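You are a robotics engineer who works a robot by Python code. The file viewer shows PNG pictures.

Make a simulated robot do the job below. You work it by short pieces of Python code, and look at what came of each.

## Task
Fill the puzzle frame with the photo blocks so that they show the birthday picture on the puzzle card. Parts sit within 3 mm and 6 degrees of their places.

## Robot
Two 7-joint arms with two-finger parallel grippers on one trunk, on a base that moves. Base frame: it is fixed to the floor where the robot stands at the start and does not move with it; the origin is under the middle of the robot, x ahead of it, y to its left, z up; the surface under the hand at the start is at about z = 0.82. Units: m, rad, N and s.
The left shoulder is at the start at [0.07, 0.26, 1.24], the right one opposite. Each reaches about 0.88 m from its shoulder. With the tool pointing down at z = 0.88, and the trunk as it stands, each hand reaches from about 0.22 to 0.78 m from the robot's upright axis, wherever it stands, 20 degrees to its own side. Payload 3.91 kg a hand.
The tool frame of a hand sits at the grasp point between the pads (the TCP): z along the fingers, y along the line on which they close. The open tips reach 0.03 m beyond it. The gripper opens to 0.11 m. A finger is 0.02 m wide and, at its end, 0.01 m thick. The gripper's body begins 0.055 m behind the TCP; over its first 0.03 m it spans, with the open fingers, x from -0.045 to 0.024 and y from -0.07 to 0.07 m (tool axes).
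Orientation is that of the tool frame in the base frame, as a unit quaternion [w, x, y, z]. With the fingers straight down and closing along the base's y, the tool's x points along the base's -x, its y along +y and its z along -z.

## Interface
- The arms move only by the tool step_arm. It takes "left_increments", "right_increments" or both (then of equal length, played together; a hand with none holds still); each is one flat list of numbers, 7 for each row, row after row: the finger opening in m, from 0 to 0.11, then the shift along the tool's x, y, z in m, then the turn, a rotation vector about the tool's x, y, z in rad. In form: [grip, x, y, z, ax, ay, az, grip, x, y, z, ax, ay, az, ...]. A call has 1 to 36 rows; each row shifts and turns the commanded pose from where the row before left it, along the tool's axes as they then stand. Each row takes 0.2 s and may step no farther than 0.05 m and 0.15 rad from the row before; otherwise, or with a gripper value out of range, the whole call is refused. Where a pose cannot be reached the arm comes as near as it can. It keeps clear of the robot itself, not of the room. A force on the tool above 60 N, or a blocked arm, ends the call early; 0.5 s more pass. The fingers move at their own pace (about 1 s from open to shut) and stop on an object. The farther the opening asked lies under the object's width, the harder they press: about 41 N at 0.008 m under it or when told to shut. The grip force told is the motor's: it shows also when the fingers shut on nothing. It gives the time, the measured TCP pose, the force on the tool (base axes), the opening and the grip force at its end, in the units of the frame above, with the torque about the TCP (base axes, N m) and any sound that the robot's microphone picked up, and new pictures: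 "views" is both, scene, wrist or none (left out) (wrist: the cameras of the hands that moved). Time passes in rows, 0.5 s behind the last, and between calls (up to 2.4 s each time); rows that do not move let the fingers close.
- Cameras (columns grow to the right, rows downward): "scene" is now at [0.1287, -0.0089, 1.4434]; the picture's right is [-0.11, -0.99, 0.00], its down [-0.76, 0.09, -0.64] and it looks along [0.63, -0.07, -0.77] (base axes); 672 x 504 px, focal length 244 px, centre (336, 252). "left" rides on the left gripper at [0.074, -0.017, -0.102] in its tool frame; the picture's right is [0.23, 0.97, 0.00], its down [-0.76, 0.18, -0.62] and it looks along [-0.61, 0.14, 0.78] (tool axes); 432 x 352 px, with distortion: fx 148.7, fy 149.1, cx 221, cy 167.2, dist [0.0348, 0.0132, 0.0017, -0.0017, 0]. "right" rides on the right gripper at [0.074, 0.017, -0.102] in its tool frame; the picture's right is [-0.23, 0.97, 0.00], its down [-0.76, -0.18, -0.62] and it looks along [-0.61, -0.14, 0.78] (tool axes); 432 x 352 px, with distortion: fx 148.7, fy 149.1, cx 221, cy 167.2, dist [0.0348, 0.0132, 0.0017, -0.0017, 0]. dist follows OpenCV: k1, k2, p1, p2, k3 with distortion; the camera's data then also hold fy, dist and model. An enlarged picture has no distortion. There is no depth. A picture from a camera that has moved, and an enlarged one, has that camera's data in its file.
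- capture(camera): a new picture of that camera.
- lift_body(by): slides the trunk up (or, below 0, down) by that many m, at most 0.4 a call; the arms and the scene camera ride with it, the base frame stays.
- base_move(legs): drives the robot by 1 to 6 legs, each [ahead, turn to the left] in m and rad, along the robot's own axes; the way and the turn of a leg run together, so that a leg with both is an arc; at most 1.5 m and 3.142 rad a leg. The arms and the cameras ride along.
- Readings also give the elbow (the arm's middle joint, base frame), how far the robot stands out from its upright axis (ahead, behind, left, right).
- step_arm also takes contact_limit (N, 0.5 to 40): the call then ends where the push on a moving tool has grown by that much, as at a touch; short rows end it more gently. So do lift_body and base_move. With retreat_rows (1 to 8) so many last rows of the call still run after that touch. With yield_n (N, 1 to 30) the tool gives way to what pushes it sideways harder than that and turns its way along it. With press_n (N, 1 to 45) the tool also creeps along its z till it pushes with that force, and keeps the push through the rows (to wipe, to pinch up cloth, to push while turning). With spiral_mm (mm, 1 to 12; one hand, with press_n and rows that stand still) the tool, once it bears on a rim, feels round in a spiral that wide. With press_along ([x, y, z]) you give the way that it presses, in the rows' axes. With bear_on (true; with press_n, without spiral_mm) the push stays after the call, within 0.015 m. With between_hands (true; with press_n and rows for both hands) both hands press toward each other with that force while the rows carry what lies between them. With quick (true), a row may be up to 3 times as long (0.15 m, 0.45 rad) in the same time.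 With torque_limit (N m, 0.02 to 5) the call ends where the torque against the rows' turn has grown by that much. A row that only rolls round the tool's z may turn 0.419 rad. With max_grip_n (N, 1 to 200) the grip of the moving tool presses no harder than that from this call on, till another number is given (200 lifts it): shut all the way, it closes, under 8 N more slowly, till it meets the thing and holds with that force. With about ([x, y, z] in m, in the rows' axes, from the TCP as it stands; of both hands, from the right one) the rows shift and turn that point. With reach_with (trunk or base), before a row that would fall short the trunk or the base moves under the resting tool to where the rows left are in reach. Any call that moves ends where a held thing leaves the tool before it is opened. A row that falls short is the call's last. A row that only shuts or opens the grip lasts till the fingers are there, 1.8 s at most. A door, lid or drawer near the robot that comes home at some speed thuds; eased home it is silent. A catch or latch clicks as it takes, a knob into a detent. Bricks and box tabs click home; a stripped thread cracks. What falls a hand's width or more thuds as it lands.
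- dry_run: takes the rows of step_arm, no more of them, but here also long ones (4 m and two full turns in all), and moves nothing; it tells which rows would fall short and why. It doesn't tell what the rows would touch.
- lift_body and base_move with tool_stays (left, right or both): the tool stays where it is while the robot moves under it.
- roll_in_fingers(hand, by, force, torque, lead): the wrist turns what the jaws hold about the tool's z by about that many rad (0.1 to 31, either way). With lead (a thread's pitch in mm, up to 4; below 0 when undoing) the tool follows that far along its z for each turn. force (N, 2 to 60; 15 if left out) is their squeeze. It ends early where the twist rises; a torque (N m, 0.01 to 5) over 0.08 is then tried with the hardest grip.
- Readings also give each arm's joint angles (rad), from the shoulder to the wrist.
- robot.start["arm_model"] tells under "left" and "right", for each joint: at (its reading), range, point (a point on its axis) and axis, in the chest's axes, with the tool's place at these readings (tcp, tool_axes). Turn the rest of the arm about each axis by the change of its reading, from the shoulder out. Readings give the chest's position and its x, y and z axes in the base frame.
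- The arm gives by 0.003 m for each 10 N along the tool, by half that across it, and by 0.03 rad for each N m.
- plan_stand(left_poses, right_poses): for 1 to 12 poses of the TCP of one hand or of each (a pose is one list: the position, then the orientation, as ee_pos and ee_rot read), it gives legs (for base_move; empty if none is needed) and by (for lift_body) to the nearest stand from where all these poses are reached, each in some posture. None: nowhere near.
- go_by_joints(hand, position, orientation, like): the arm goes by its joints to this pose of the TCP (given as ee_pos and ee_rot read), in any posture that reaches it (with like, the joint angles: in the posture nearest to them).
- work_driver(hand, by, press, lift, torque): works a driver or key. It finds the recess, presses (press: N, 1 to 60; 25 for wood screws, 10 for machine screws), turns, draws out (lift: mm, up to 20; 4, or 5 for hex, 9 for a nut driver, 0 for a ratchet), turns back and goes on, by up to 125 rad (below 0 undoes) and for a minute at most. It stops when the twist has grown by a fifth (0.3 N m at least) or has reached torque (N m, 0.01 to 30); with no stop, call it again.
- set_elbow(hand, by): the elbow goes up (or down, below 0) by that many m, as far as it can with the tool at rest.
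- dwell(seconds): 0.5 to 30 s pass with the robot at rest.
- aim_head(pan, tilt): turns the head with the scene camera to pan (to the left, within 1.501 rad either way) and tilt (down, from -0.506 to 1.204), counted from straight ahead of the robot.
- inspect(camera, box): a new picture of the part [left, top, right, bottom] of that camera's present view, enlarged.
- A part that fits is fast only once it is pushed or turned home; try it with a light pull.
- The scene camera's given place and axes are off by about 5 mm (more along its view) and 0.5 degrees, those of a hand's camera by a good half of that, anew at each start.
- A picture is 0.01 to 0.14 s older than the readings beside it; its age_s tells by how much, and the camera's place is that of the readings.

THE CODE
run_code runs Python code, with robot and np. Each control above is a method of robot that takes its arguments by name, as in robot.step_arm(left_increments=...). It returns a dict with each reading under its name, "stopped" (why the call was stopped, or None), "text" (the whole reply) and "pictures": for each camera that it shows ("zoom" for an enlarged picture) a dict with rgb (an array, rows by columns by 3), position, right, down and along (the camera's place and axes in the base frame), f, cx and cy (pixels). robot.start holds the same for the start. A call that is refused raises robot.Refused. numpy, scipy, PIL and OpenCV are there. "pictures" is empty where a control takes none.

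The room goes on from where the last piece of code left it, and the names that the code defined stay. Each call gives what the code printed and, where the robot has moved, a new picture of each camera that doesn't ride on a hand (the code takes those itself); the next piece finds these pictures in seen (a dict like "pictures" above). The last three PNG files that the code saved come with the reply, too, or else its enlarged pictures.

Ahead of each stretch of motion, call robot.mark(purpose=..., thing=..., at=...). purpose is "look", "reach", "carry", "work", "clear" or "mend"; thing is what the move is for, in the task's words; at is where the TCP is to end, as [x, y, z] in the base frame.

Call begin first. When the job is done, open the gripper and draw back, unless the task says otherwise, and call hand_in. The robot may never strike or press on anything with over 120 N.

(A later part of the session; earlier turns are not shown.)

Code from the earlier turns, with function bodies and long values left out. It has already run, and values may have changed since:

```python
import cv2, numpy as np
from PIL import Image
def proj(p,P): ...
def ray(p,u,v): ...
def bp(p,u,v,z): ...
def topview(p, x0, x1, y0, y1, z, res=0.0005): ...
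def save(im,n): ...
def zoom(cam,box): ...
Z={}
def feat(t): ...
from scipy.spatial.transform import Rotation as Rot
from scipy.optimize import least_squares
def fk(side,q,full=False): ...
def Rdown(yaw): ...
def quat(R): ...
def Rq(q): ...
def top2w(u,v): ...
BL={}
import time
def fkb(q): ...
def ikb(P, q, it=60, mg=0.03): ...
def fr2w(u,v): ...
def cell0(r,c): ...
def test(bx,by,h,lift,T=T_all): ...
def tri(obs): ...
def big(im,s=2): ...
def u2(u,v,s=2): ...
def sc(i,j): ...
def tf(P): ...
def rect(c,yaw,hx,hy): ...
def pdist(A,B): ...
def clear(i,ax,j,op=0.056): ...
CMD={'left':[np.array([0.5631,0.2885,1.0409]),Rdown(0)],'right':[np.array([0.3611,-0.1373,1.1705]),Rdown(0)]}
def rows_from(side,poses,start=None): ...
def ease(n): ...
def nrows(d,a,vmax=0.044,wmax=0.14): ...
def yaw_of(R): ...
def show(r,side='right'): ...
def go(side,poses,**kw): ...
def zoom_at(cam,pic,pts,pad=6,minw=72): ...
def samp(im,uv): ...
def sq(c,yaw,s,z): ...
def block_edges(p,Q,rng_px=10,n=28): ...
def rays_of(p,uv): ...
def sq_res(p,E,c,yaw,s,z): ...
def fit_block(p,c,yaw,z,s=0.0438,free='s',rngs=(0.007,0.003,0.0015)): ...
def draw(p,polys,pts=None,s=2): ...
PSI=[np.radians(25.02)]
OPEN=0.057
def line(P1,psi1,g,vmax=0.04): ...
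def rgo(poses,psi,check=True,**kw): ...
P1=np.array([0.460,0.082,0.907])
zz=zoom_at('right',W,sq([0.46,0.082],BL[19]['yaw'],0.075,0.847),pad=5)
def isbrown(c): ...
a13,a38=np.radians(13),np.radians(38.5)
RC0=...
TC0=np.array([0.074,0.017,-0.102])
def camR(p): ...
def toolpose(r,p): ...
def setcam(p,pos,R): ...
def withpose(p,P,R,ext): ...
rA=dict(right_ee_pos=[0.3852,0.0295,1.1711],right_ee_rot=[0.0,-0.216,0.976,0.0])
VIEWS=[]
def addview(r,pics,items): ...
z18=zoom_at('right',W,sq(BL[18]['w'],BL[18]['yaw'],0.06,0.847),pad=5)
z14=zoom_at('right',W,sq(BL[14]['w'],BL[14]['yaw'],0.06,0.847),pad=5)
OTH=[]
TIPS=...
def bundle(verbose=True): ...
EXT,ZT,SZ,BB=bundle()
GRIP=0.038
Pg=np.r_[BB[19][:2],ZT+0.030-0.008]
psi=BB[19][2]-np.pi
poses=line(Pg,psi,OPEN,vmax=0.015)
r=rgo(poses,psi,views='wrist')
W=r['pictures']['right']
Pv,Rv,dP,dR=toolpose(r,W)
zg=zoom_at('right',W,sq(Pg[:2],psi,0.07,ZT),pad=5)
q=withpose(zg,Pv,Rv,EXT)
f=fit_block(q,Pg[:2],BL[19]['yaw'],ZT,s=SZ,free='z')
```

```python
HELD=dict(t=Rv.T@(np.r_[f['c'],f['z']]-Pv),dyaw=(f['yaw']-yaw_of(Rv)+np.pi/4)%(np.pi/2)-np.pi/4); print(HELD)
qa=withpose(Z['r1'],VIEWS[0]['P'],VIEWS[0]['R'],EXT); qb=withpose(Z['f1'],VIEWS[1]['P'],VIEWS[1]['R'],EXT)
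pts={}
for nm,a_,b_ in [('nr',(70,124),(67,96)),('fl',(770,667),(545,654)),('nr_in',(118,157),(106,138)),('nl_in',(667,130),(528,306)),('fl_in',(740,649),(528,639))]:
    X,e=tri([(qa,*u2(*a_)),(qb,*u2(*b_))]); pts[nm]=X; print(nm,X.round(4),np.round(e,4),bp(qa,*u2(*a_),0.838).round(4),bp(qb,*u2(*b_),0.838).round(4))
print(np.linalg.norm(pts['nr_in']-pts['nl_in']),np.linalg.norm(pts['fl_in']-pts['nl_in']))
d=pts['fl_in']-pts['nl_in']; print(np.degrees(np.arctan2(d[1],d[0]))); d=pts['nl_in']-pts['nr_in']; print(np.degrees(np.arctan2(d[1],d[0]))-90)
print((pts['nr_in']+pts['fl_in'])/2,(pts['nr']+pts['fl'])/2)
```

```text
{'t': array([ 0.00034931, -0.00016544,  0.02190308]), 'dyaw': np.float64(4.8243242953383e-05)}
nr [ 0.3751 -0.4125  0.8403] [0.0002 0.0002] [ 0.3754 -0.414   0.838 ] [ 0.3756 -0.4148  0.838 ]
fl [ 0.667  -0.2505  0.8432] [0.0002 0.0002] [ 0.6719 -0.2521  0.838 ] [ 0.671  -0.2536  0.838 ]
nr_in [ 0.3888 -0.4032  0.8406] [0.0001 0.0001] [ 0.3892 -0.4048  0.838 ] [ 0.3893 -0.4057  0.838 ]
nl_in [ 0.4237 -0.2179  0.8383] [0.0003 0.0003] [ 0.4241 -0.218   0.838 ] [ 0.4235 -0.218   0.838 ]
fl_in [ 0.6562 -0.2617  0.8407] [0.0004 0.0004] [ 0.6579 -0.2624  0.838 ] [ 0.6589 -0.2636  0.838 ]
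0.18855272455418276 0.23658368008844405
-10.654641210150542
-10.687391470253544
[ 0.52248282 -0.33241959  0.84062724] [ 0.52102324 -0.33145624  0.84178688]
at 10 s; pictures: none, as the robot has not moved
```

```python
FR=dict(c=np.array([0.522,-0.332]),yaw=np.radians(-10.7),p=0.048,z=0.840)
def f2w(a,b,z,F=None):
    F=F or FR; c,s=np.cos(F['yaw']),np.sin(F['yaw']); a=np.asarray(a,float); b=np.asarray(b,float)
    return np.stack([F['c'][0]+a*c-b*s,F['c'][1]+a*s+b*c,np.zeros_like(a+b)+z],-1)
def cellab(r_,c_,F=None): F=F or FR; return (2-r_)*F['p'],(1.5-c_)*F['p']
def cellw(r_,c_,z,F=None): return f2w(*cellab(r_,c_,F),z,F)
def arc_path(P1,psi1,g,pre=(0.012,0.028),zc=0.918,bulge=None,vmax=0.043):
    P0=CMD['right'][0].copy(); p0=PSI[0]; poses=[(g,P0+[0,0,dz],Rdown(p0)) for dz in pre]
    z0=P0[2]+(pre[-1] if len(pre) else 0)
    L=np.linalg.norm((P1-P0)[:2])+(0 if bulge is None else 1.2*np.linalg.norm(bulge))
    n=max(nrows(L,psi1-p0,vmax),6)
    for k,s in enumerate(ease(n)):
        P=P0+(P1-P0)*s
        if bulge is not None: P[:2]+=4*s*(1-s)*np.asarray(bulge)
        up=[0.6,0.9][k] if k<2 else 1; dn=[1,0.65,0.25][n-1-k] if n-1-k<3 else 0
        P[2]=(z0+(zc-z0)*up)*(1-dn)+P1[2]*dn
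        poses.append((g,P,Rdown(p0+(psi1-p0)*s)))
    return poses
ZH=0.902
psi=FR['yaw']-np.pi; P1=cellw(0,0,ZH)
robot.mark(purpose='carry',thing='photo block for row 1, column 1',at=cellw(0,0,0.872).tolist())
r=rgo(arc_path(P1,psi,GRIP),psi,views='wrist'); W=r['pictures']['right']
Pv,Rv,dP,dR=toolpose(r,W); print(Pv,dP)
zc=zoom_at('right',W,np.r_[sq(P1[:2],psi,0.09,0.84),sq(P1[:2],psi,0.06,0.88)],pad=3); q=withpose(zc,Pv,Rv,EXT)
save(big(W['rgb']),'w.png'); save(draw(q,[sq(P1[:2],psi,0.046,0.84)]),'fit.png')
```

```text
t 13.7 stop None P [ 0.6303 -0.2798  0.9009] yaw 169.22 tilt [ 0.0016 -0.0042] dP [ 0.6 -0.7 -1.1] F [-0.9, 0.0, -0.7] w 0.0428 24.3 q [1.695, 1.159, -2.058, 1.677, -1.197, 0.005, -0.438] el [0.4771, -0.4371, 1.2522]
[ 0.62983511 -0.28025854  0.90108402] [-0.00092979 -0.00091707  0.00036805]
at 14 s; pictures: scene, w.png, fit.png
```

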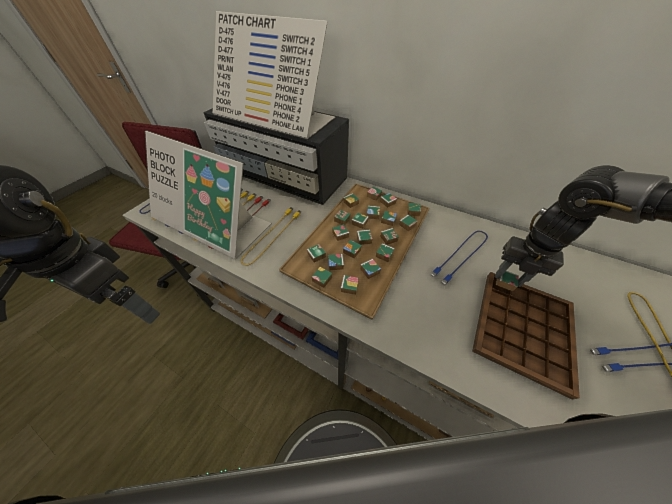

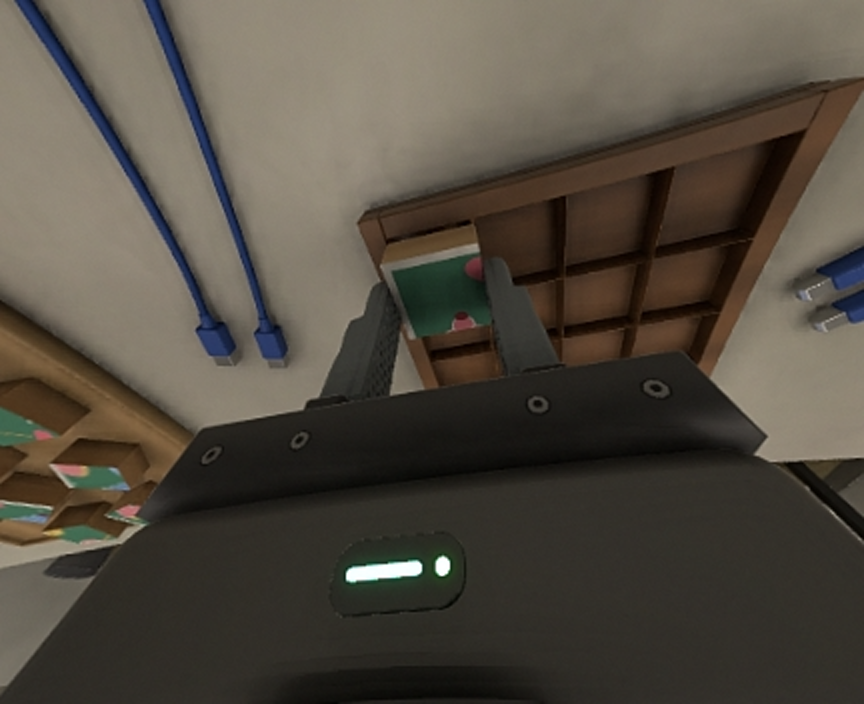

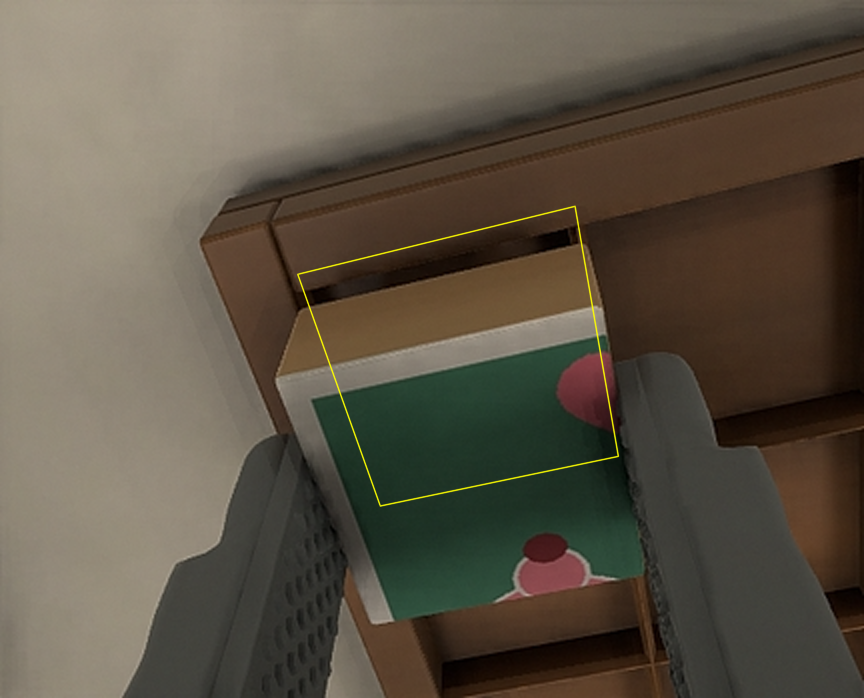

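```python
za=zoom('right',[250,90,340,163]); zb=zoom('right',[310,30,432,130]); zd=zoom('right',[195,130,295,211])
def br(im,g=1.8): return np.clip(im.astype(float)*g,0,255).astype(np.uint8)
save(big(br(za['rgb'],2.2)),'a.png'); save(big(br(zb['rgb'])),'b.png'); save(big(br(zd['rgb'],2.2)),'c.png')
print(za['f'],zb['f'],zd['f'])
```

```text
720.3 539.0 645.0
at 14 s; pictures: a.png, b.png, c.png
```

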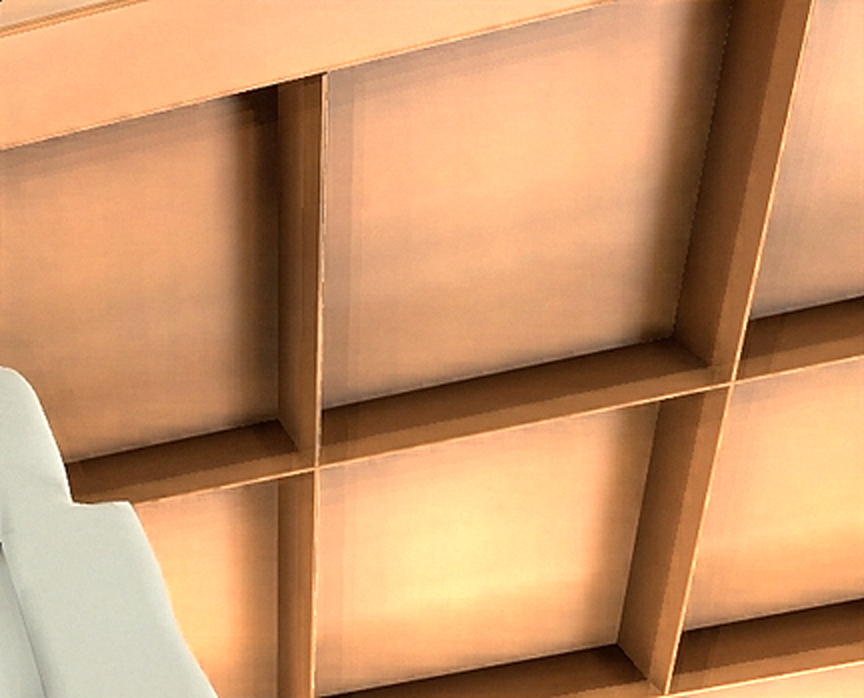

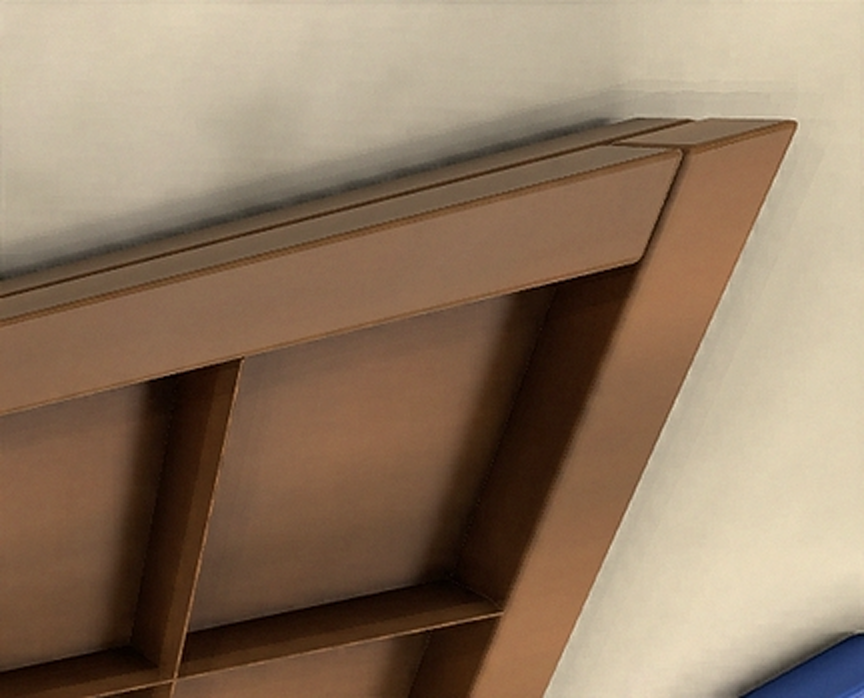

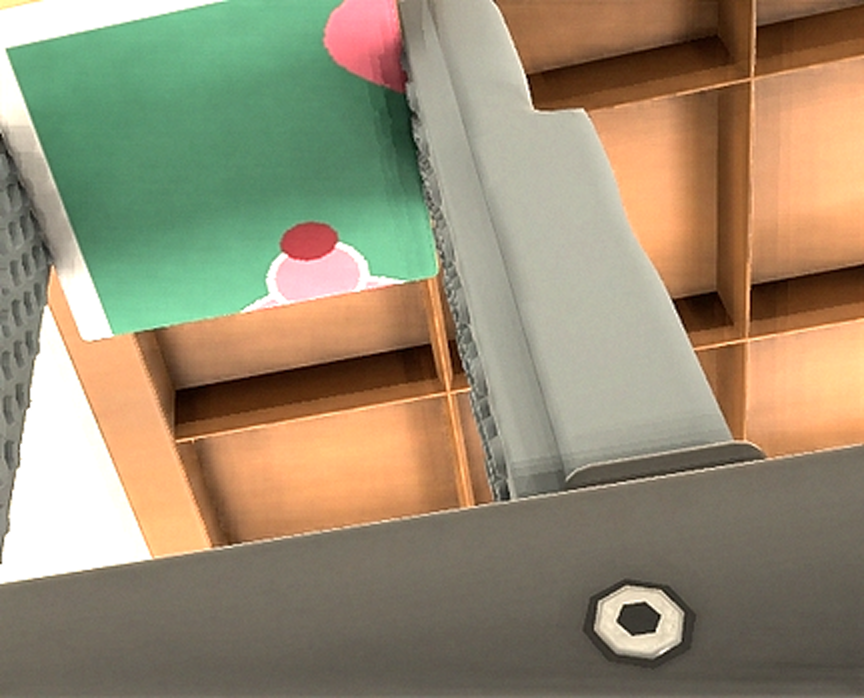

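```python
V3=(Pv.copy(),Rv.copy())
qs={k:withpose(p,Pv,Rv,EXT) for k,p in dict(a=za,b=zb,c=zd,z=zc).items()}
def model_pts(x):
    cx,cy,yw,p,d,e,w,zr,zt,zf,z0=x; A=2.5*p+e; B=2*p+e; h=d/2
    F=dict(c=np.array([cx,cy]),yaw=yw)
    L=[('a',(316,467),(1.5*p,0,zr)),('a',(734,382),(1.5*p,-p,zr)),('a',(667,695),(.5*p,-p,zr)),
       ('a',(277,420),(1.5*p+h,h,zf)),('a',(674,337),(1.5*p+h,-p+h,zf)),('a',(618,643),(.5*p+h,-p+h,zf)),
       ('b',(176,679),(1.5*p,-p,zr)),('b',(503,612),(1.5*p,-B,zr)),('b',(641,262),(A,-B,zt)),('b',(798,120),(A+w,-B-w,zt)),('b',(455,578),(1.5*p+h,-B,zf)),('b',(636,118),(A+w,-B-w,z0)),('b',(686,150),(A+w,-B,zt)),
       ('c',(751,78),(1.5*p,0,zr)),('c',(747,340),(.5*p,0,zr)),('c',(452,394),(.5*p,p,zr)),('c',(178,442),(.5*p,B,zr)),('c',(174,390),(.5*p+h,B,zf)),('c',(718,35),(1.5*p+h,h,zf)),('c',(718,290),(.5*p+h,h,zf)),
       ('z',(200,241),(A+w,B+w,zt)),('z',(271,224),(A+w,B,zt)),('z',(229,199),(A+w,B+w,z0))]
    return [(k,uv,f2w(*X,F)) for k,uv,X in L],F,A,B
def resf(x):
    L,F,A,B=model_pts(x); out=[(proj(qs[k],X)-u2(*uv)) for k,uv,X in L]
    w=x[6]; zt=x[8]
    for q_,uv,X in [(qa,(70,124),(-A-w,-B-w,zt)),(qa,(770,667),(A+w,B+w,zt)),(qa,(118,157),(-A,-B,zt)),(qa,(667,130),(-A,B,zt)),(qb,(67,96),(-A-w,-B-w,zt)),(qb,(545,654),(A+w,B+w,zt)),(qb,(215,559),(A+w,-B-w,zt)),(qb,(528,306),(-A,B,zt))]:
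        out.append((proj(q_,f2w(*X,F))-u2(*uv))*0.4)
    return np.concatenate(out)
o=least_squares(resf,[0.522,-0.332,FR['yaw'],0.048,0.002,-0.001,0.012,0.838,0.84,0.828,0.822],x_scale=0.001,loss='soft_l1')
sd=np.sqrt(np.diag(np.linalg.inv(o.jac.T@o.jac)))*o.fun.std()
for n_,v,s_ in zip('cx cy yaw p d e w zr zt zf z0'.split(),o.x,sd): print(n_,round(v,5),round(s_,5))
print(np.degrees(o.x[2]),o.fun.reshape(-1,2).round(1).tolist())
```

```text
cx 0.52117 0.00019
cy -0.33033 6e-05
yaw -0.18673 0.00044
p 0.04759 6e-05
d 0.00328 0.0002
e -0.00116 0.0001
w 0.01162 6e-05
zr 0.84318 0.00019
zt 0.84297 0.00019
zf 0.8325 0.00025
z0 0.8214 0.00025
-10.698745283243936 [[1.0, 0.3], [-0.3, 0.1], [-0.0, 0.5], [0.3, -0.4], [-0.0, -0.6], [0.1, 0.8], [-0.3, 0.5], [0.0, 0.4], [0.2, -0.3], [0.1, 0.5], [-0.6, -0.4], [-0.2, -0.5], [-0.1, -0.3], [1.2, -0.1], [0.6, -0.5], [-0.9, -1.0], [-0.5, -0.6], [1.0, 0.8], [-0.4, -0.2], [-0.4, 1.2], [0.5, 0.2], [-0.1, -0.2], [-0.7, 0.5], [0.2, -0.1], [0.1, 0.1], [0.3, -0.2], [0.5, 0.1], [-0.2, -0.3], [0.0, 0.2], [0.2, 0.1], [-0.2, 0.2]]
at 14 s; pictures: none, as the robot has not moved
```

```python
FR=dict(c=o.x[:2].copy(),yaw=o.x[2],p=o.x[3],z=0.843,zf=0.8325,e=o.x[5],w=o.x[6])
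def face(p,H,n=160,m=0.0205):
    # top face of the held block, rectified in the tool frame
    q=withpose(p,np.zeros(3),np.eye(3),EXT); g=np.linspace(-m,m,n); X,Y=np.meshgrid(g,g,indexing='ij')
    uv=proj(q,np.stack([X+H['t'][0],Y+H['t'][1],np.full_like(X,H['t'][2])],-1)).astype(np.float32)
    return cv2.remap(np.ascontiguousarray(p['rgb']),uv[...,0],uv[...,1],cv2.INTER_LINEAR)
def slip(p0,p1,H):
    def g(p):
        a=np.log(face(p,H).astype(np.float32)+8); a=a[...,0]*1.5+a[...,2]*0.5-a[...,1]*0.8
        return cv2.GaussianBlur(a,(0,0),1.2)-cv2.GaussianBlur(a,(0,0),12)
    try:
        cc,M=cv2.findTransformECC(g(p0),g(p1),np.eye(2,3,dtype=np.float32),cv2.MOTION_TRANSLATION,(3,60,1e-5),None,1)
        return round(cc,3),(M[::-1,2]*0.041/159*1000).round(2)
    except cv2.error: return 0,np.array([9,9.])
print('slip',slip(zg,zc,HELD))
def bias(r_,c_):
    return np.array([-0.0004*(r_==0)+0.0004*(r_==4),-0.0004*(c_==0)+0.0004*(c_==3)])
def place_rows(r_,c_,Pv,Rv,F,zs):
    a,b=np.array(cellab(r_,c_,F))+bias(r_,c_); tgt=f2w(a,b,0,F)[:2]
    blk=Pv+Rv@(HELD['t']+[0,0,0.015])
    dy=(F['yaw']-yaw_of(Rv)-HELD['dyaw']+np.pi/4)%(np.pi/2)-np.pi/4
    print('correction mm',((tgt-blk[:2])*1000).round(2),'deg',round(np.degrees(dy),2))
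    xy=CMD['right'][0][:2]+tgt-blk[:2]; ps=PSI[0]+dy
    return [(GRIP,np.r_[xy,z],Rdown(ps)) for z in zs],ps
poses,psi=place_rows(0,0,Pv,Rv,FR,[0.898,0.894,0.891,0.888,0.885,0.882,0.8795,0.8775,0.876,0.875])
robot.mark(purpose='carry',thing='photo block for row 1, column 1',at=poses[-1][1].tolist())
r=rgo(poses,psi,views='wrist',contact_limit=6); W=r['pictures']['right']; print(r['text'][:300])
Pv,Rv,dP,dR=toolpose(r,W); print(Pv,dP)
zs_=zoom_at('right',W,sq(Pv[:2],psi,0.085,0.85),pad=3); print('slip',slip(zg,zs_,HELD))
q=withpose(zs_,Pv,Rv,EXT); save(draw(q,[sq(cellw(0,0,0)[:2],FR['yaw'],FR['p'],FR['z'])]),'fit.png')
```

```text
slip (0.989, array([ 0.05, -0.01], dtype=float32))
correction mm [-2.77  2.18] deg 0.18
t 16.0 stop None P [ 0.6273 -0.2786  0.8769] yaw 169.33 tilt [0.0002 0.002 ] dP [ 0.4 -1.7  1.9] F [1.8, 0.1, 1.3] w 0.0428 24.5 q [1.63, 1.147, -2.059, 1.658, -1.134, -0.012, -0.443] el [0.4796, -0.4316, 1.2433]
time: 16.0
left_ee_pos: [0.1961, 0.4567, 1.0993]
left_ee_rot: [0.001, 0.03, 1.0, 0.001]
left_contact_force: [-0.2, -0.2, -0.2]
left_ft_torque: [-0.02, 0.02, 0.01]
left_grip_width: 0.11
left_grip_force: 0.0
left_joint angles: [2.337, 0.908, -2.11, 2.431, -1.292, 0.358, 2.522]
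left_elbow: [0.012, 0.60
[ 0.62707123 -0.27839257  0.87655675] [-0.00045753  0.00041487 -0.00068651]
slip (0.991, array([ 0.  , -0.02], dtype=float32))
at 16 s; pictures: scene, fit.png
```

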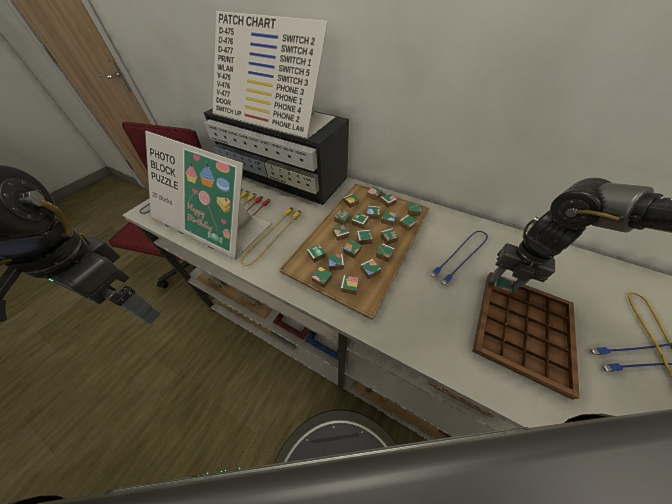

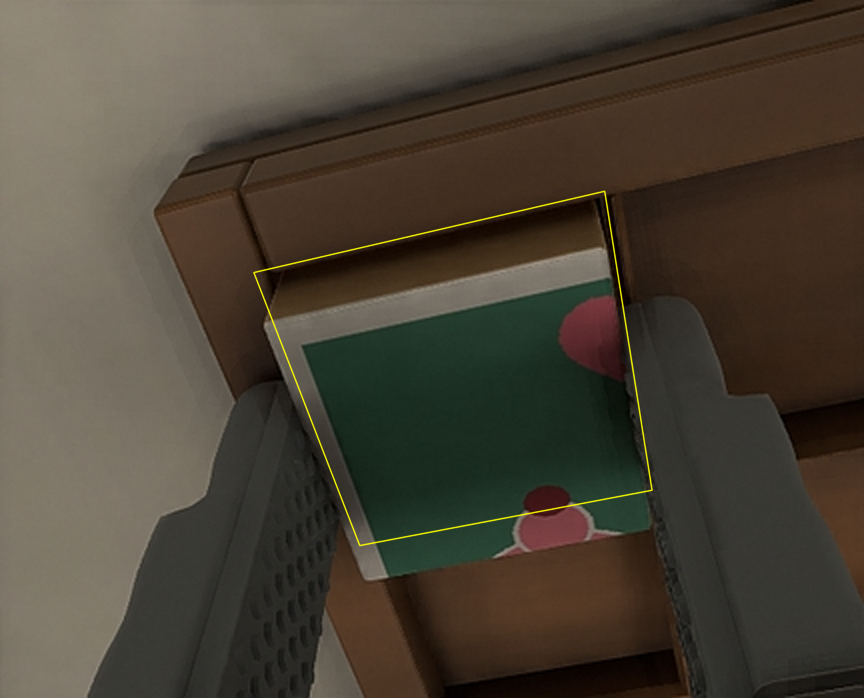

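```python
PLACED={}
def release(name,up=0.028,op=OPEN):
    P,R=CMD['right']; P=P.copy()
    poses=[(op,P,R),(op,P+[0,0,up*0.4],R),(op,P+[0,0,up],R)]
    robot.mark(purpose='clear',thing=name,at=poses[-1][1].tolist())
    return rgo(poses,PSI[0],check=False,views='wrist')
r=release('photo block for row 1, column 1'); W=r['pictures']['right']; PLACED[(0,0)]=19
Pv,Rv,dP,dR=toolpose(r,W); print(Pv,dP)
zc=zoom_at('right',W,sq(cellw(0,0,0)[:2],psi,0.09,0.85),pad=3); q=withpose(zc,Pv,Rv,EXT)
f=fit_block(q,cellw(0,0,0)[:2],FR['yaw'],0.855,s=SZ,free='z'); print({k:v for k,v in f.items() if k!='E'},cellw(0,0,0))
save(draw(q,[sq(cellw(0,0,0)[:2],FR['yaw'],FR['p'],FR['z']),sq(f['c'],f['yaw'],f['s'],f['z'])]),'fit.png')
```

```text
t 17.3 stop None P [ 0.6274 -0.2781  0.902 ] yaw 169.33 tilt [0.0024 0.0038] dP [ 0.5 -1.2 -1. ] F [0.2, 0.1, 0.5] w 0.0571 0.1 q [1.688, 1.166, -2.035, 1.691, -1.208, 0.003, -0.433] el [0.4738, -0.4355, 1.2515]
[ 0.62728596 -0.27788388  0.90244477] [-0.00022808  0.00043224  0.00088954]
{'c': array([ 0.62818976, -0.27728693]), 'yaw': np.float64(-0.1855881965853791), 's': np.float64(0.04378265558114386), 'z': np.float64(0.8541195842646118), 'n': array([28, 28, 28, 28]), 'rms': np.float64(7.453350669907804e-05)} [ 0.62795444 -0.2778531   0.        ]
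at 17 s; pictures: scene, fit.png
```

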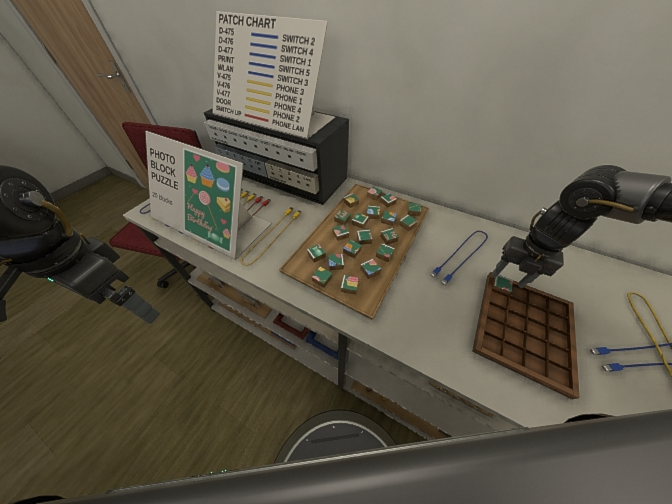

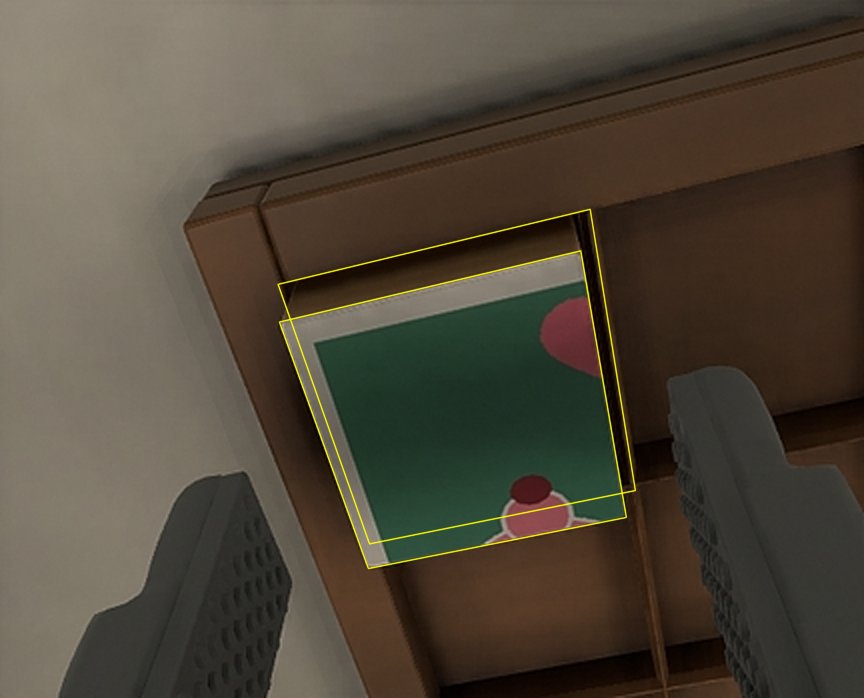

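```python
from scipy.ndimage import gaussian_filter1d
ZS=0.8542
def hits(o,X,lo,hi):
    d=X-o
    with np.errstate(divide='ignore',invalid='ignore'):
        t0=(np.array(lo)-o)/d; t1=(np.array(hi)-o)/d
    tn=np.minimum(t0,t1).max(1); tf_=np.maximum(t0,t1).min(1)
    return (tn<tf_)&(tn<0.999)&(tf_>0)
def visible(X,Pv,Rv,w,held,F,skip=None):
    o=TC0+EXT[:3]; Xt=(X-Pv)@Rv; h=hits(o,Xt,[-0.05,-0.078,-0.1],[0.0265,0.078,-0.052])
    for s in (1,-1):
        for y1,z0,z1,hx in ((0.014,0.0,0.033,0.013),(0.021,-0.06,0.012,0.016)):
            ys=sorted([s*(w/2-0.002),s*(w/2+y1)]); h|=hits(o,Xt,[-hx,ys[0],z0],[hx,ys[1],z1])
    if held: h|=hits(o,Xt,HELD['t']+[-0.0245,-0.0245,-0.001],HELD['t']+[0.0245,0.0245,0.025])
    Rf=Rot.from_euler('z',F['yaw']).as_matrix(); c0=np.r_[F['c'],0]; Xf=(X-c0)@Rf; of=(Pv+Rv@o-c0)@Rf
    for (r_,c_) in PLACED:
        if (r_,c_)==skip: continue
        a,b=cellab(r_,c_,F); h|=hits(of,Xf,[a-0.0232,b-0.0232,0.83],[a+0.0232,b+0.0232,ZS+0.0015])
    return ~h
def frame_samples(F,camf):
    p=F['p'];A=2.5*p+F['e'];B=2*p+F['e'];w=F['w']; S=[]
    for ax,vals,half,oh in ((0,[(k-1.5)*p for k in range(4)],A,B),(1,[(k-1)*p for k in range(3)],B,A)):
        ts=np.arange(-oh+0.004,oh-0.003,0.003)
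        cross=np.array([(k-1)*p for k in range(3)] if ax==0 else [(k-1.5)*p for k in range(4)])
        tin=ts[np.abs(ts[:,None]-cross).min(1)>0.006]
        for v in vals:
            sg=np.sign(v-camf[ax])
            if abs(v-camf[ax])>0.025: S+=[(ax,v-sg*0.00015,t,sg,0) for t in tin]
        for sg in (1,-1):
            if sg*(sg*half-camf[ax])>0.035: S+=[(ax,sg*half,t,sg,1) for t in tin]
            if sg*(sg*(half+w)-camf[ax])>0.004: S+=[(ax,sg*(half+w),t,sg,2) for t in np.arange(-oh-w+0.004,oh+w-0.003,0.003)]
    return np.array(S)
def frame_pics(W,Pv,Rv,ctr,rad=0.15):
    q=withpose(W,Pv,Rv,EXT); g=np.array([(a,b) for a in np.linspace(-.13,.13,14) for b in np.linspace(-.107,.107,12)])
    X=f2w(g[:,0],g[:,1],0.843); ok=np.linalg.norm(X[:,:2]-ctr[:2],axis=1)<rad
    ok&=~hits(TC0,(X-Pv)@Rv,[-0.05,-0.078,-0.1],[0.0265,0.078,-0.052]); ok&=((X-q['position'])@q['along'])>0.04
    uv=proj(q,X[ok]); lo=np.maximum(uv.min(0)-10,[0,0]); hi=np.minimum(uv.max(0)+10,[432,235])
    nx=int(np.ceil((hi[0]-lo[0])/125)); ny=int(np.ceil((hi[1]-lo[1])/100)); xs=np.linspace(lo[0],hi[0],nx+1); ys=np.linspace(lo[1],hi[1],ny+1)
    return [zoom('right',[xs[i],ys[j],xs[i+1],ys[j+1]]) for i in range(nx) for j in range(ny)]
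def fit_frame(pics,Pv,Rv,w,held,ctr,rngs=(0.003,0.0012),verbose=True,rad=0.17):
    F=dict(FR); camw=Pv+Rv@(TC0+EXT[:3]); x=np.zeros(6); c3=np.r_[ctr[:2],F['z']]
    Rf=Rot.from_euler('z',F['yaw']).as_matrix(); camf=(camw-np.r_[F['c'],0])@Rf
    S=frame_samples(F,camf); ax=S[:,0].astype(int)
    X=f2w(np.where(ax==0,S[:,1],S[:,2]),np.where(ax==0,S[:,2],S[:,1]),F['z']); N=Rf[:,:2].T[ax]*S[:,3:4]
    ok=(np.linalg.norm(X-c3,axis=1)<rad)
    for dn in (-0.0015,0,0.0015): ok&=visible(X+N*dn,Pv,Rv,w,held,F)
    S,X,N,ax=S[ok],X[ok],N[ok],ax[ok]; Tn=np.cross(N,[0,0,1.])
    mv=lambda x,X: c3+x[:3]+Rot.from_rotvec(x[3:]).apply(X-c3)
    qs=[withpose(p,Pv,Rv,EXT) for p in pics]; ims=[p['rgb'].astype(np.float32) for p in pics]
    for rg in rngs:
        ts=np.arange(-rg-0.0008,rg+0.00081,0.0001); D=np.zeros((len(X),3)); got=np.zeros(len(X),bool); Xm=mv(x,X)
        for q,im in zip(qs,ims):
            G=Xm[:,None]+ts[None,:,None]*N[:,None]; uv=proj(q,G); H_,W_=im.shape[:2]
            ins=(uv[...,0].min(1)>3)&(uv[...,0].max(1)<W_-4)&(uv[...,1].min(1)>3)&(uv[...,1].max(1)<H_-4)&~got&(((Xm-q['position'])@q['along'])>0.03)
            if not ins.any(): continue
            pr=sum(samp(im,proj(q,G[ins]+Tn[ins][:,None]*dt)) for dt in (-0.001,-0.0005,0,0.0005,0.001))/5
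            typ=S[ins,4][:,None]; sig=np.where(typ==2,pr[...,2],pr.mean(-1)); sig=sig/(sig.mean(1,keepdims=True)+5)
            g=gaussian_filter1d(sig,2,axis=1,order=1); g[:,:8]=0; g[:,-8:]=0; k=g.argmax(1); ii=np.arange(len(k))
            gm,g0,gp=g[ii,k-1],g[ii,k],g[ii,np.minimum(k+1,len(ts)-1)]; off=0.5*(gm-gp)/(gm-2*g0+gp-1e-12)
            t=ts[k]+np.clip(off,-1,1)*0.0001; good=(g0>0.012)&(k>8)&(k<len(ts)-9)
            idx=np.where(ins)[0]; D[idx[good]]=(Xm[ins]+t[:,None]*N[ins])[good]-camw; got[idx[good]]=True
        def res(x):
            Rx=Rot.from_rotvec(x[3:]); nz=Rx.apply([0,0,1.]); Xm=mv(x,X[got])
            Y=camw+D[got]*(((Xm-camw)@nz)/(D[got]@nz))[:,None]
            return ((Y-Xm)*Rx.apply(N[got])).sum(1)
        for fs in (3,1):
            o=least_squares(lambda x:np.r_[res(x)/0.0002,x[:2]/0.004,x[2]/0.0005,x[3:5]/0.001,x[5]/0.01],x,loss='cauchy',f_scale=fs,x_scale=[1,1,1,10,10,10]); x=o.x
    e=res(x); inl=np.abs(e)<0.0004; sd=np.sqrt(np.diag(np.linalg.inv(o.jac.T@o.jac)))
    if verbose: print('frame shift mm',(x[:3]*1000).round(2),'rot mrad',(x[3:]*1000).round(1),'n',len(X),[int((inl&(ax[got]==a)).sum()) for a in (0,1)],'rms',round(e[inl].std()*1000,2),'sd',(sd[:3]*1000).round(2),'by type',[(int((inl&(S[got,4]==t)).sum()),round(float(np.median(e[S[got,4]==t]))*1000,2) if (S[got,4]==t).any() else None) for t in range(3)])
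    c=mv(x,np.r_[F['c'],F['z']]); F['c']=c[:2]; F['yaw']=F['yaw']+x[5]; F['dz']=x[2]; F['x']=x; F['sd']=sd; F['pts']=(camw+D[got])[inl]; F['nin']=[int((inl&(ax[got]==a)).sum()) for a in (0,1)]
    return F
t0=time.time()
pics=frame_pics(W,Pv,Rv,cellw(0,0,0)); print(len(pics))
F1=fit_frame(pics,Pv,Rv,OPEN,False,cellw(0,0,0)); print(time.time()-t0)
save(draw(withpose(W,Pv,Rv,EXT),[],proj(withpose(W,Pv,Rv,EXT),F1['pts'])),'fit.png')
PL=dict(PLACED); PLACED.clear(); F0=fit_frame([za,zb,zd],*V3,0.043,True,cellw(0,0,0)); PLACED.update(PL)
print(cellw(0,0,0,F1),f['c'],f['z']-F1['dz'])
```

```text
4
frame shift mm [ 0.88  0.33 -0.66] rot mrad [ 1.  -2.2 -0.2] n 147 [52, 83] rms 0.07 sd [0.07 0.06 0.09] by type [(91, -0.01), (17, 0.17), (27, -0.04)]
4.910190105438232
frame shift mm [0.47 0.29 0.5 ] rot mrad [ 0.1 -0.6 -1.1] n 131 [43, 68] rms 0.09 sd [0.08 0.06 0.1 ] by type [(84, -0.01), (20, 0.11), (7, -0.03)]
[ 0.62883174 -0.27752243  0.        ] [ 0.62818976 -0.27728693] 0.8547794169498091
at 17 s; pictures: fit.png
```

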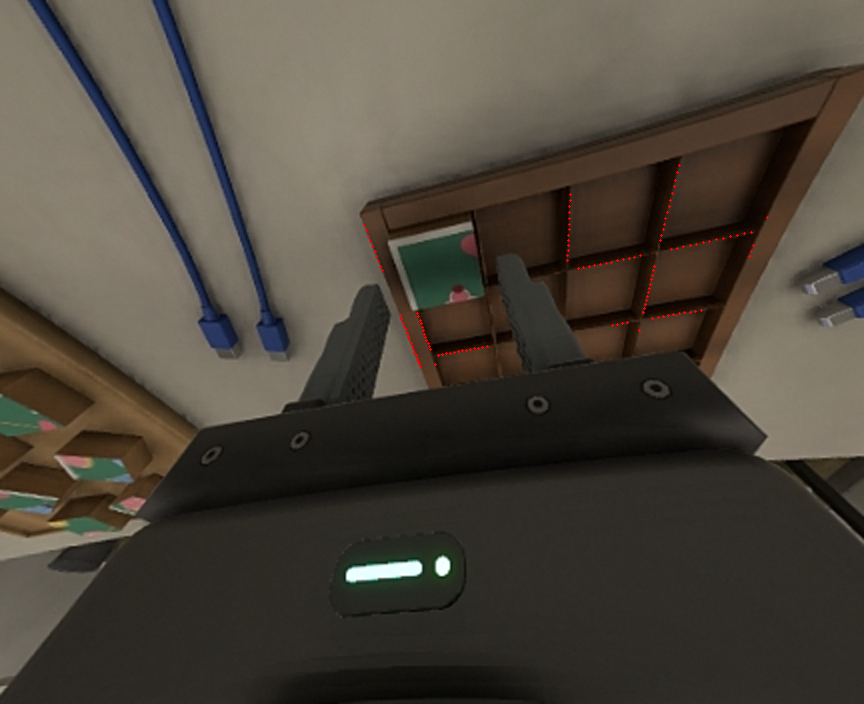

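```python
FR['c']=FR['c']+np.array([0.0005,0.0003]); ZH=0.907; ZC=0.924
def wrap(a): return (a+np.pi)%(2*np.pi)-np.pi
def nm(i): r_,c_=BL[i]['cell']; return f'photo block for row {r_+1}, column {c_+1}'
ST={}
def look(r):
    W=r['pictures']['right']; Pv,Rv,dP,dR=toolpose(r,W); ST.update(W=W,Pv=Pv,Rv=Rv,r=r); return W,Pv,Rv
def pick_psi(i,pl):
    # pl: quarter turns of the tool at the frame; returns yaw at the tray and at the frame
    pp=FR['yaw']+pl*np.pi/2; return pp-wrap(FR['yaw']-BL[i]['yaw']),pp
def reach(i,psi,bulge=None,op=None,zh=0.905):
    P1=np.r_[BL[i]['w'],zh]; ST['op']=op or OPEN
    poses=arc_path(P1,psi,ST['op'],pre=(),zc=ZC-0.004,bulge=bulge)
    robot.mark(purpose='reach',thing=nm(i),at=[*map(float,BL[i]['w']),0.872])
    return look(rgo(poses,psi,views='wrist'))
def measure(i):
    W,Pv,Rv=ST['W'],ST['Pv'],ST['Rv']; b=BL[i]
    zz=zoom_at('right',withpose(W,Pv,Rv,EXT),sq(b['w'],b['yaw'],0.075,ZT),pad=4); q=withpose(zz,Pv,Rv,EXT)
    f=fit_block(q,b['w'],b['yaw'],ZT,s=SZ,free='z')
    print('block',i,'seen off by',((f['c']-b['w'])*1000).round(1),round(np.degrees(f['yaw']-b['yaw']),1),'z',round(f['z'],4),f['n'],round(f['rms']*1000,2))
    save(draw(q,[sq(f['c'],f['yaw'],f['s'],f['z'])],s=1),'a_hover.png')
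    assert f['n'].min()>=10 and abs(f['z']-ZT)<0.003 and np.linalg.norm(f['c']-b['w'])<0.007
    ST['f']=f; ST['hq']=q; return f
def grasp(i,depth=0.008):
    global HELD
    f=ST['f']; Pv,Rv=ST['Pv'],ST['Rv']
    tip=Pv+Rv@[0,0,0.026]
    dy=(f['yaw']-yaw_of(Rv)+np.pi/4)%(np.pi/2)-np.pi/4; psi=PSI[0]+dy
    P0=CMD['right'][0]; xy=P0[:2]+f['c']-tip[:2]; zg=(f['z']+ZT)/2+0.030-depth-0.0003
    poses=[(ST['op'],np.r_[P0[:2]+(xy-P0[:2])*a,P0[2]+(zg-P0[2])*s],Rdown(PSI[0]+dy*a)) for a,s in ((0.6,0.25),(1,0.6),(1,0.88),(1,1))]
    poses.append((GRIP,poses[-1][1],poses[-1][2]))
    robot.mark(purpose='reach',thing=nm(i),at=poses[-1][1].tolist())
    r=rgo(poses,psi,views='wrist'); W,Pv,Rv=look(r)
    assert r['stopped'] is None and 0.041<r['right_grip_width']<0.0445 and r['right_grip_force']>12
    c0=(Pv+Rv@[0,0,0.03-depth])[:2]
    zg_=zoom_at('right',withpose(W,Pv,Rv,EXT),sq(c0,psi,0.07,ZT),pad=5); q=withpose(zg_,Pv,Rv,EXT)
    g=fit_block(q,c0,yaw_of(Rv),ZT,s=SZ,free='z',rngs=(0.003,0.0015,0.001))
    HELD=dict(t=Rv.T@(np.r_[g['c'],g['z']]-Pv),dyaw=g['yaw']-yaw_of(Rv)); ST['zg']=zg_
    print('held mm',(HELD['t']*1000).round(2),round(np.degrees(HELD['dyaw']),2),g['n'],'top z',round(g['z'],4))
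    save(draw(q,[sq(g['c'],g['yaw'],g['s'],g['z'])],s=1),'a_held.png')
    assert abs(HELD['t'][1])<0.0008 and abs(HELD['t'][0])<0.003 and abs(HELD['t'][2]-(0.03-depth))<0.0025 and abs(HELD['dyaw'])<0.015
def bias(r_,c_):
    return np.array([-0.0005*(r_==0)+0.0005*(r_==4),-0.0005*(c_==0)+0.0005*(c_==3)])
def carry(i,psi,bulge=None):
    r_,c_=BL[i]['cell']; P1=f2w(*(np.array(cellab(r_,c_))+bias(r_,c_)),ZH)
    P1[:2]-=(Rdown(psi)@HELD['t'])[:2]
    robot.mark(purpose='carry',thing=nm(i),at=[float(P1[0]),float(P1[1]),0.877])
    r=rgo(arc_path(P1,psi,GRIP,zc=ZC,bulge=bulge),psi,views='wrist'); look(r)
    assert r['stopped'] is None and r['right_grip_width']>0.041
def aim(i):
    W,Pv,Rv=ST['W'],ST['Pv'],ST['Rv']; r_,c_=BL[i]['cell']; cw=cellw(r_,c_,0.843); qW=withpose(W,Pv,Rv,EXT)
    zc=zoom_at('right',qW,np.r_[sq(cw[:2],PSI[0],0.085,0.843),sq(cw[:2],PSI[0],0.06,Pv[2]-0.022)],pad=3)
    s=slip(ST['zg'],zc,HELD); print('slip',s)
    F=fit_frame(frame_pics(W,Pv,Rv,cw),Pv,Rv,0.043,True,cw); ST['F']=F
    save(draw(withpose(zc,Pv,Rv,EXT),[sq(cellw(r_,c_,0,F)[:2],F['yaw'],F['p'],F['z']+F['dz'])],s=1),'a_cell.png')
    save(draw(qW,[],proj(qW,F['pts']),s=1),'a_frame.png')
    assert s[0]>0.8 and np.abs(s[1]).max()<0.4 and min(F['nin'])>=10 and F['sd'][:2].max()<0.00035
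def place(i,gap=-0.0008):
    r_,c_=BL[i]['cell']; F=ST['F']; Pv,Rv=ST['Pv'],ST['Rv']
    zend=ZS+HELD['t'][2]+gap; zin=ZS+HELD['t'][2]+0.0105   # block's foot at the rim
    z0=CMD['right'][0][2]
    zs=[z0-0.004,(z0-0.004+zin+0.003)/2,zin+0.003]; n=max(2,int(np.ceil((zin+0.003-zend)/0.0028))); zs+=list(np.linspace(zin+0.003,zend,n+1)[1:])
    poses,psi=place_rows(r_,c_,Pv,Rv,F,zs)
    robot.mark(purpose='carry',thing=nm(i),at=poses[-1][1].tolist())
    r=rgo(poses,psi,views='wrist',contact_limit=7); W,Pv,Rv=look(r)
    zs_=zoom_at('right',withpose(W,Pv,Rv,EXT),sq(Pv[:2],psi,0.085,0.85),pad=3); s=slip(ST['zg'],zs_,HELD)
    top=Pv[2]-HELD['t'][2]; print('block top above its seat, mm',round((top-ZS)*1000,1),'slip',s)
    save(zs_['rgb'],'a_in.png')
    assert top-ZS<max(gap,0)+0.0028 and np.abs(s[1]).max()<0.7
def seated(i):
    W,Pv,Rv=ST['W'],ST['Pv'],ST['Rv']; r_,c_=BL[i]['cell']; cw=cellw(r_,c_,ZS)
    zc=zoom_at('right',withpose(W,Pv,Rv,EXT),sq(cw[:2],PSI[0],0.085,0.85),pad=3); q=withpose(zc,Pv,Rv,EXT)
    f=fit_block(q,cw[:2],FR['yaw'],ZS,s=SZ,free='z',rngs=(0.002,0.0012,0.001)); ST['sq']=q
    if f is None: print('no fit'); save(zc['rgb'],'a_set.png'); return
    print('seated: off',((f['c']-cw[:2])*1000).round(1),'deg',round(np.degrees(f['yaw']-FR['yaw']),1),'z',round(f['z'],4),f['n'])
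    save(draw(q,[sq(f['c'],f['yaw'],f['s'],f['z'])],s=1),'a_set.png'); return f
def letgo(i,op=None):
    look(release(nm(i),op=op or OPEN)); PLACED[BL[i]['cell']]=i; return seated(i)
def sheet(names=('a_hover','a_held','a_frame','a_cell','a_in','a_set'),out='sheet.png'):
    import os
    S=np.zeros((2*352,3*432,3),np.uint8)
    for k,n in enumerate(names):
        if os.path.exists(n+'.png'):
            a=np.array(Image.open(n+'.png'))[:352,:432]; S[k//3*352:k//3*352+a.shape[0],k%3*432:k%3*432+a.shape[1]]=br(a,1.3); os.remove(n+'.png')
    save(S,out)
def cycle(i,pl,depth=0.008,gap=-0.0008,bulge=None,op=None,out='sheet.png'):
    a,b=pick_psi(i,pl); print('== block',i,BL[i]['cell'],'yaws',round(np.degrees(a)),round(np.degrees(b)))
    try:
        reach(i,a,bulge,op); measure(i); grasp(i,depth); carry(i,b,bulge); aim(i); place(i,gap); letgo(i)
    finally: sheet(out=out)
cycle(18,-2)
```

```text
== block 18 (1, 0) yaws -174 -191
t 20.6 stop None P [0.4946 0.1376 0.9064] yaw -173.46 tilt [ 0.0022 -0.0039] dP [0.  0.3 1.4] F [0.2, -0.7, -0.4] w 0.0571 0.0 q [1.625, 0.169, -1.941, 1.642, -1.211, 0.026, 0.22] el [0.5302, -0.0777, 1.2538]
block 18 seen off by [-0.1 -0.3] 0.0 z 0.8508 [28 17 28 28] 0.07
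t 22.4 stop None P [0.4946 0.1379 0.8728] yaw -173.46 tilt [ 0.0022 -0.0039] dP [-0.   0.7  0.7] F [0.6, 0.0, 0.9] w 0.0433 24.6 q [1.581, 0.15, -2.004, 1.597, -1.143, -0.002, 0.197] el [0.5277, -0.0724, 1.2382]
held mm [-0.56 -0.07 21.63] -0.09 [28 12 28  7] top z 0.8503
t 26.0 stop None P [ 0.5833 -0.2688  0.9068] yaw 169.45 tilt [-0.0022 -0.0018] dP [ 1.2  0.6 -0.2] F [0.6, -0.5, 0.4] w 0.0433 24.4 q [1.726, 1.211, -2.077, 1.887, -1.213, -0.054, -0.3] el [0.4659, -0.4511, 1.2571]
slip (0.987, array([0.06, 0.  ], dtype=float32))
frame shift mm [0.36 0.14 0.06] rot mrad [-0.6 -2.8 -1.4] n 276 [124, 112] rms 0.08 sd [0.03 0.03 0.06] by type [(157, -0.0), (14, 0.27), (65, 0.0)]
correction mm [-0.47 -0.37] deg -0.11
t 28.4 stop None P [ 0.5817 -0.2696  0.8763] yaw 169.45 tilt [-0.0004 -0.004 ] dP [0.  0.2 1.3] F [-0.5, -0.3, 2.7] w 0.0433 24.1 q [1.644, 1.189, -2.105, 1.845, -1.117, -0.094, -0.323] el [0.4658, -0.4452, 1.2483]
block top above its seat, mm 0.5 slip (0.987, array([ 0.06, -0.01], dtype=float32))
t 29.7 stop None P [ 0.5823 -0.2687  0.903 ] yaw 168.98 tilt [-0.0002 -0.002 ] dP [ 0.6  1.1 -0. ] F [-1.0, 0.9, 0.3] w 0.0571 0.0 q [1.703, 1.21, -2.075, 1.883, -1.197, -0.07, -0.295] el [0.4641, -0.451, 1.256]
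seated: off [-0.3  0.5] deg -0.3 z 0.8549 [27 18 28 28]
at 30 s; pictures: scene, sheet.png
```

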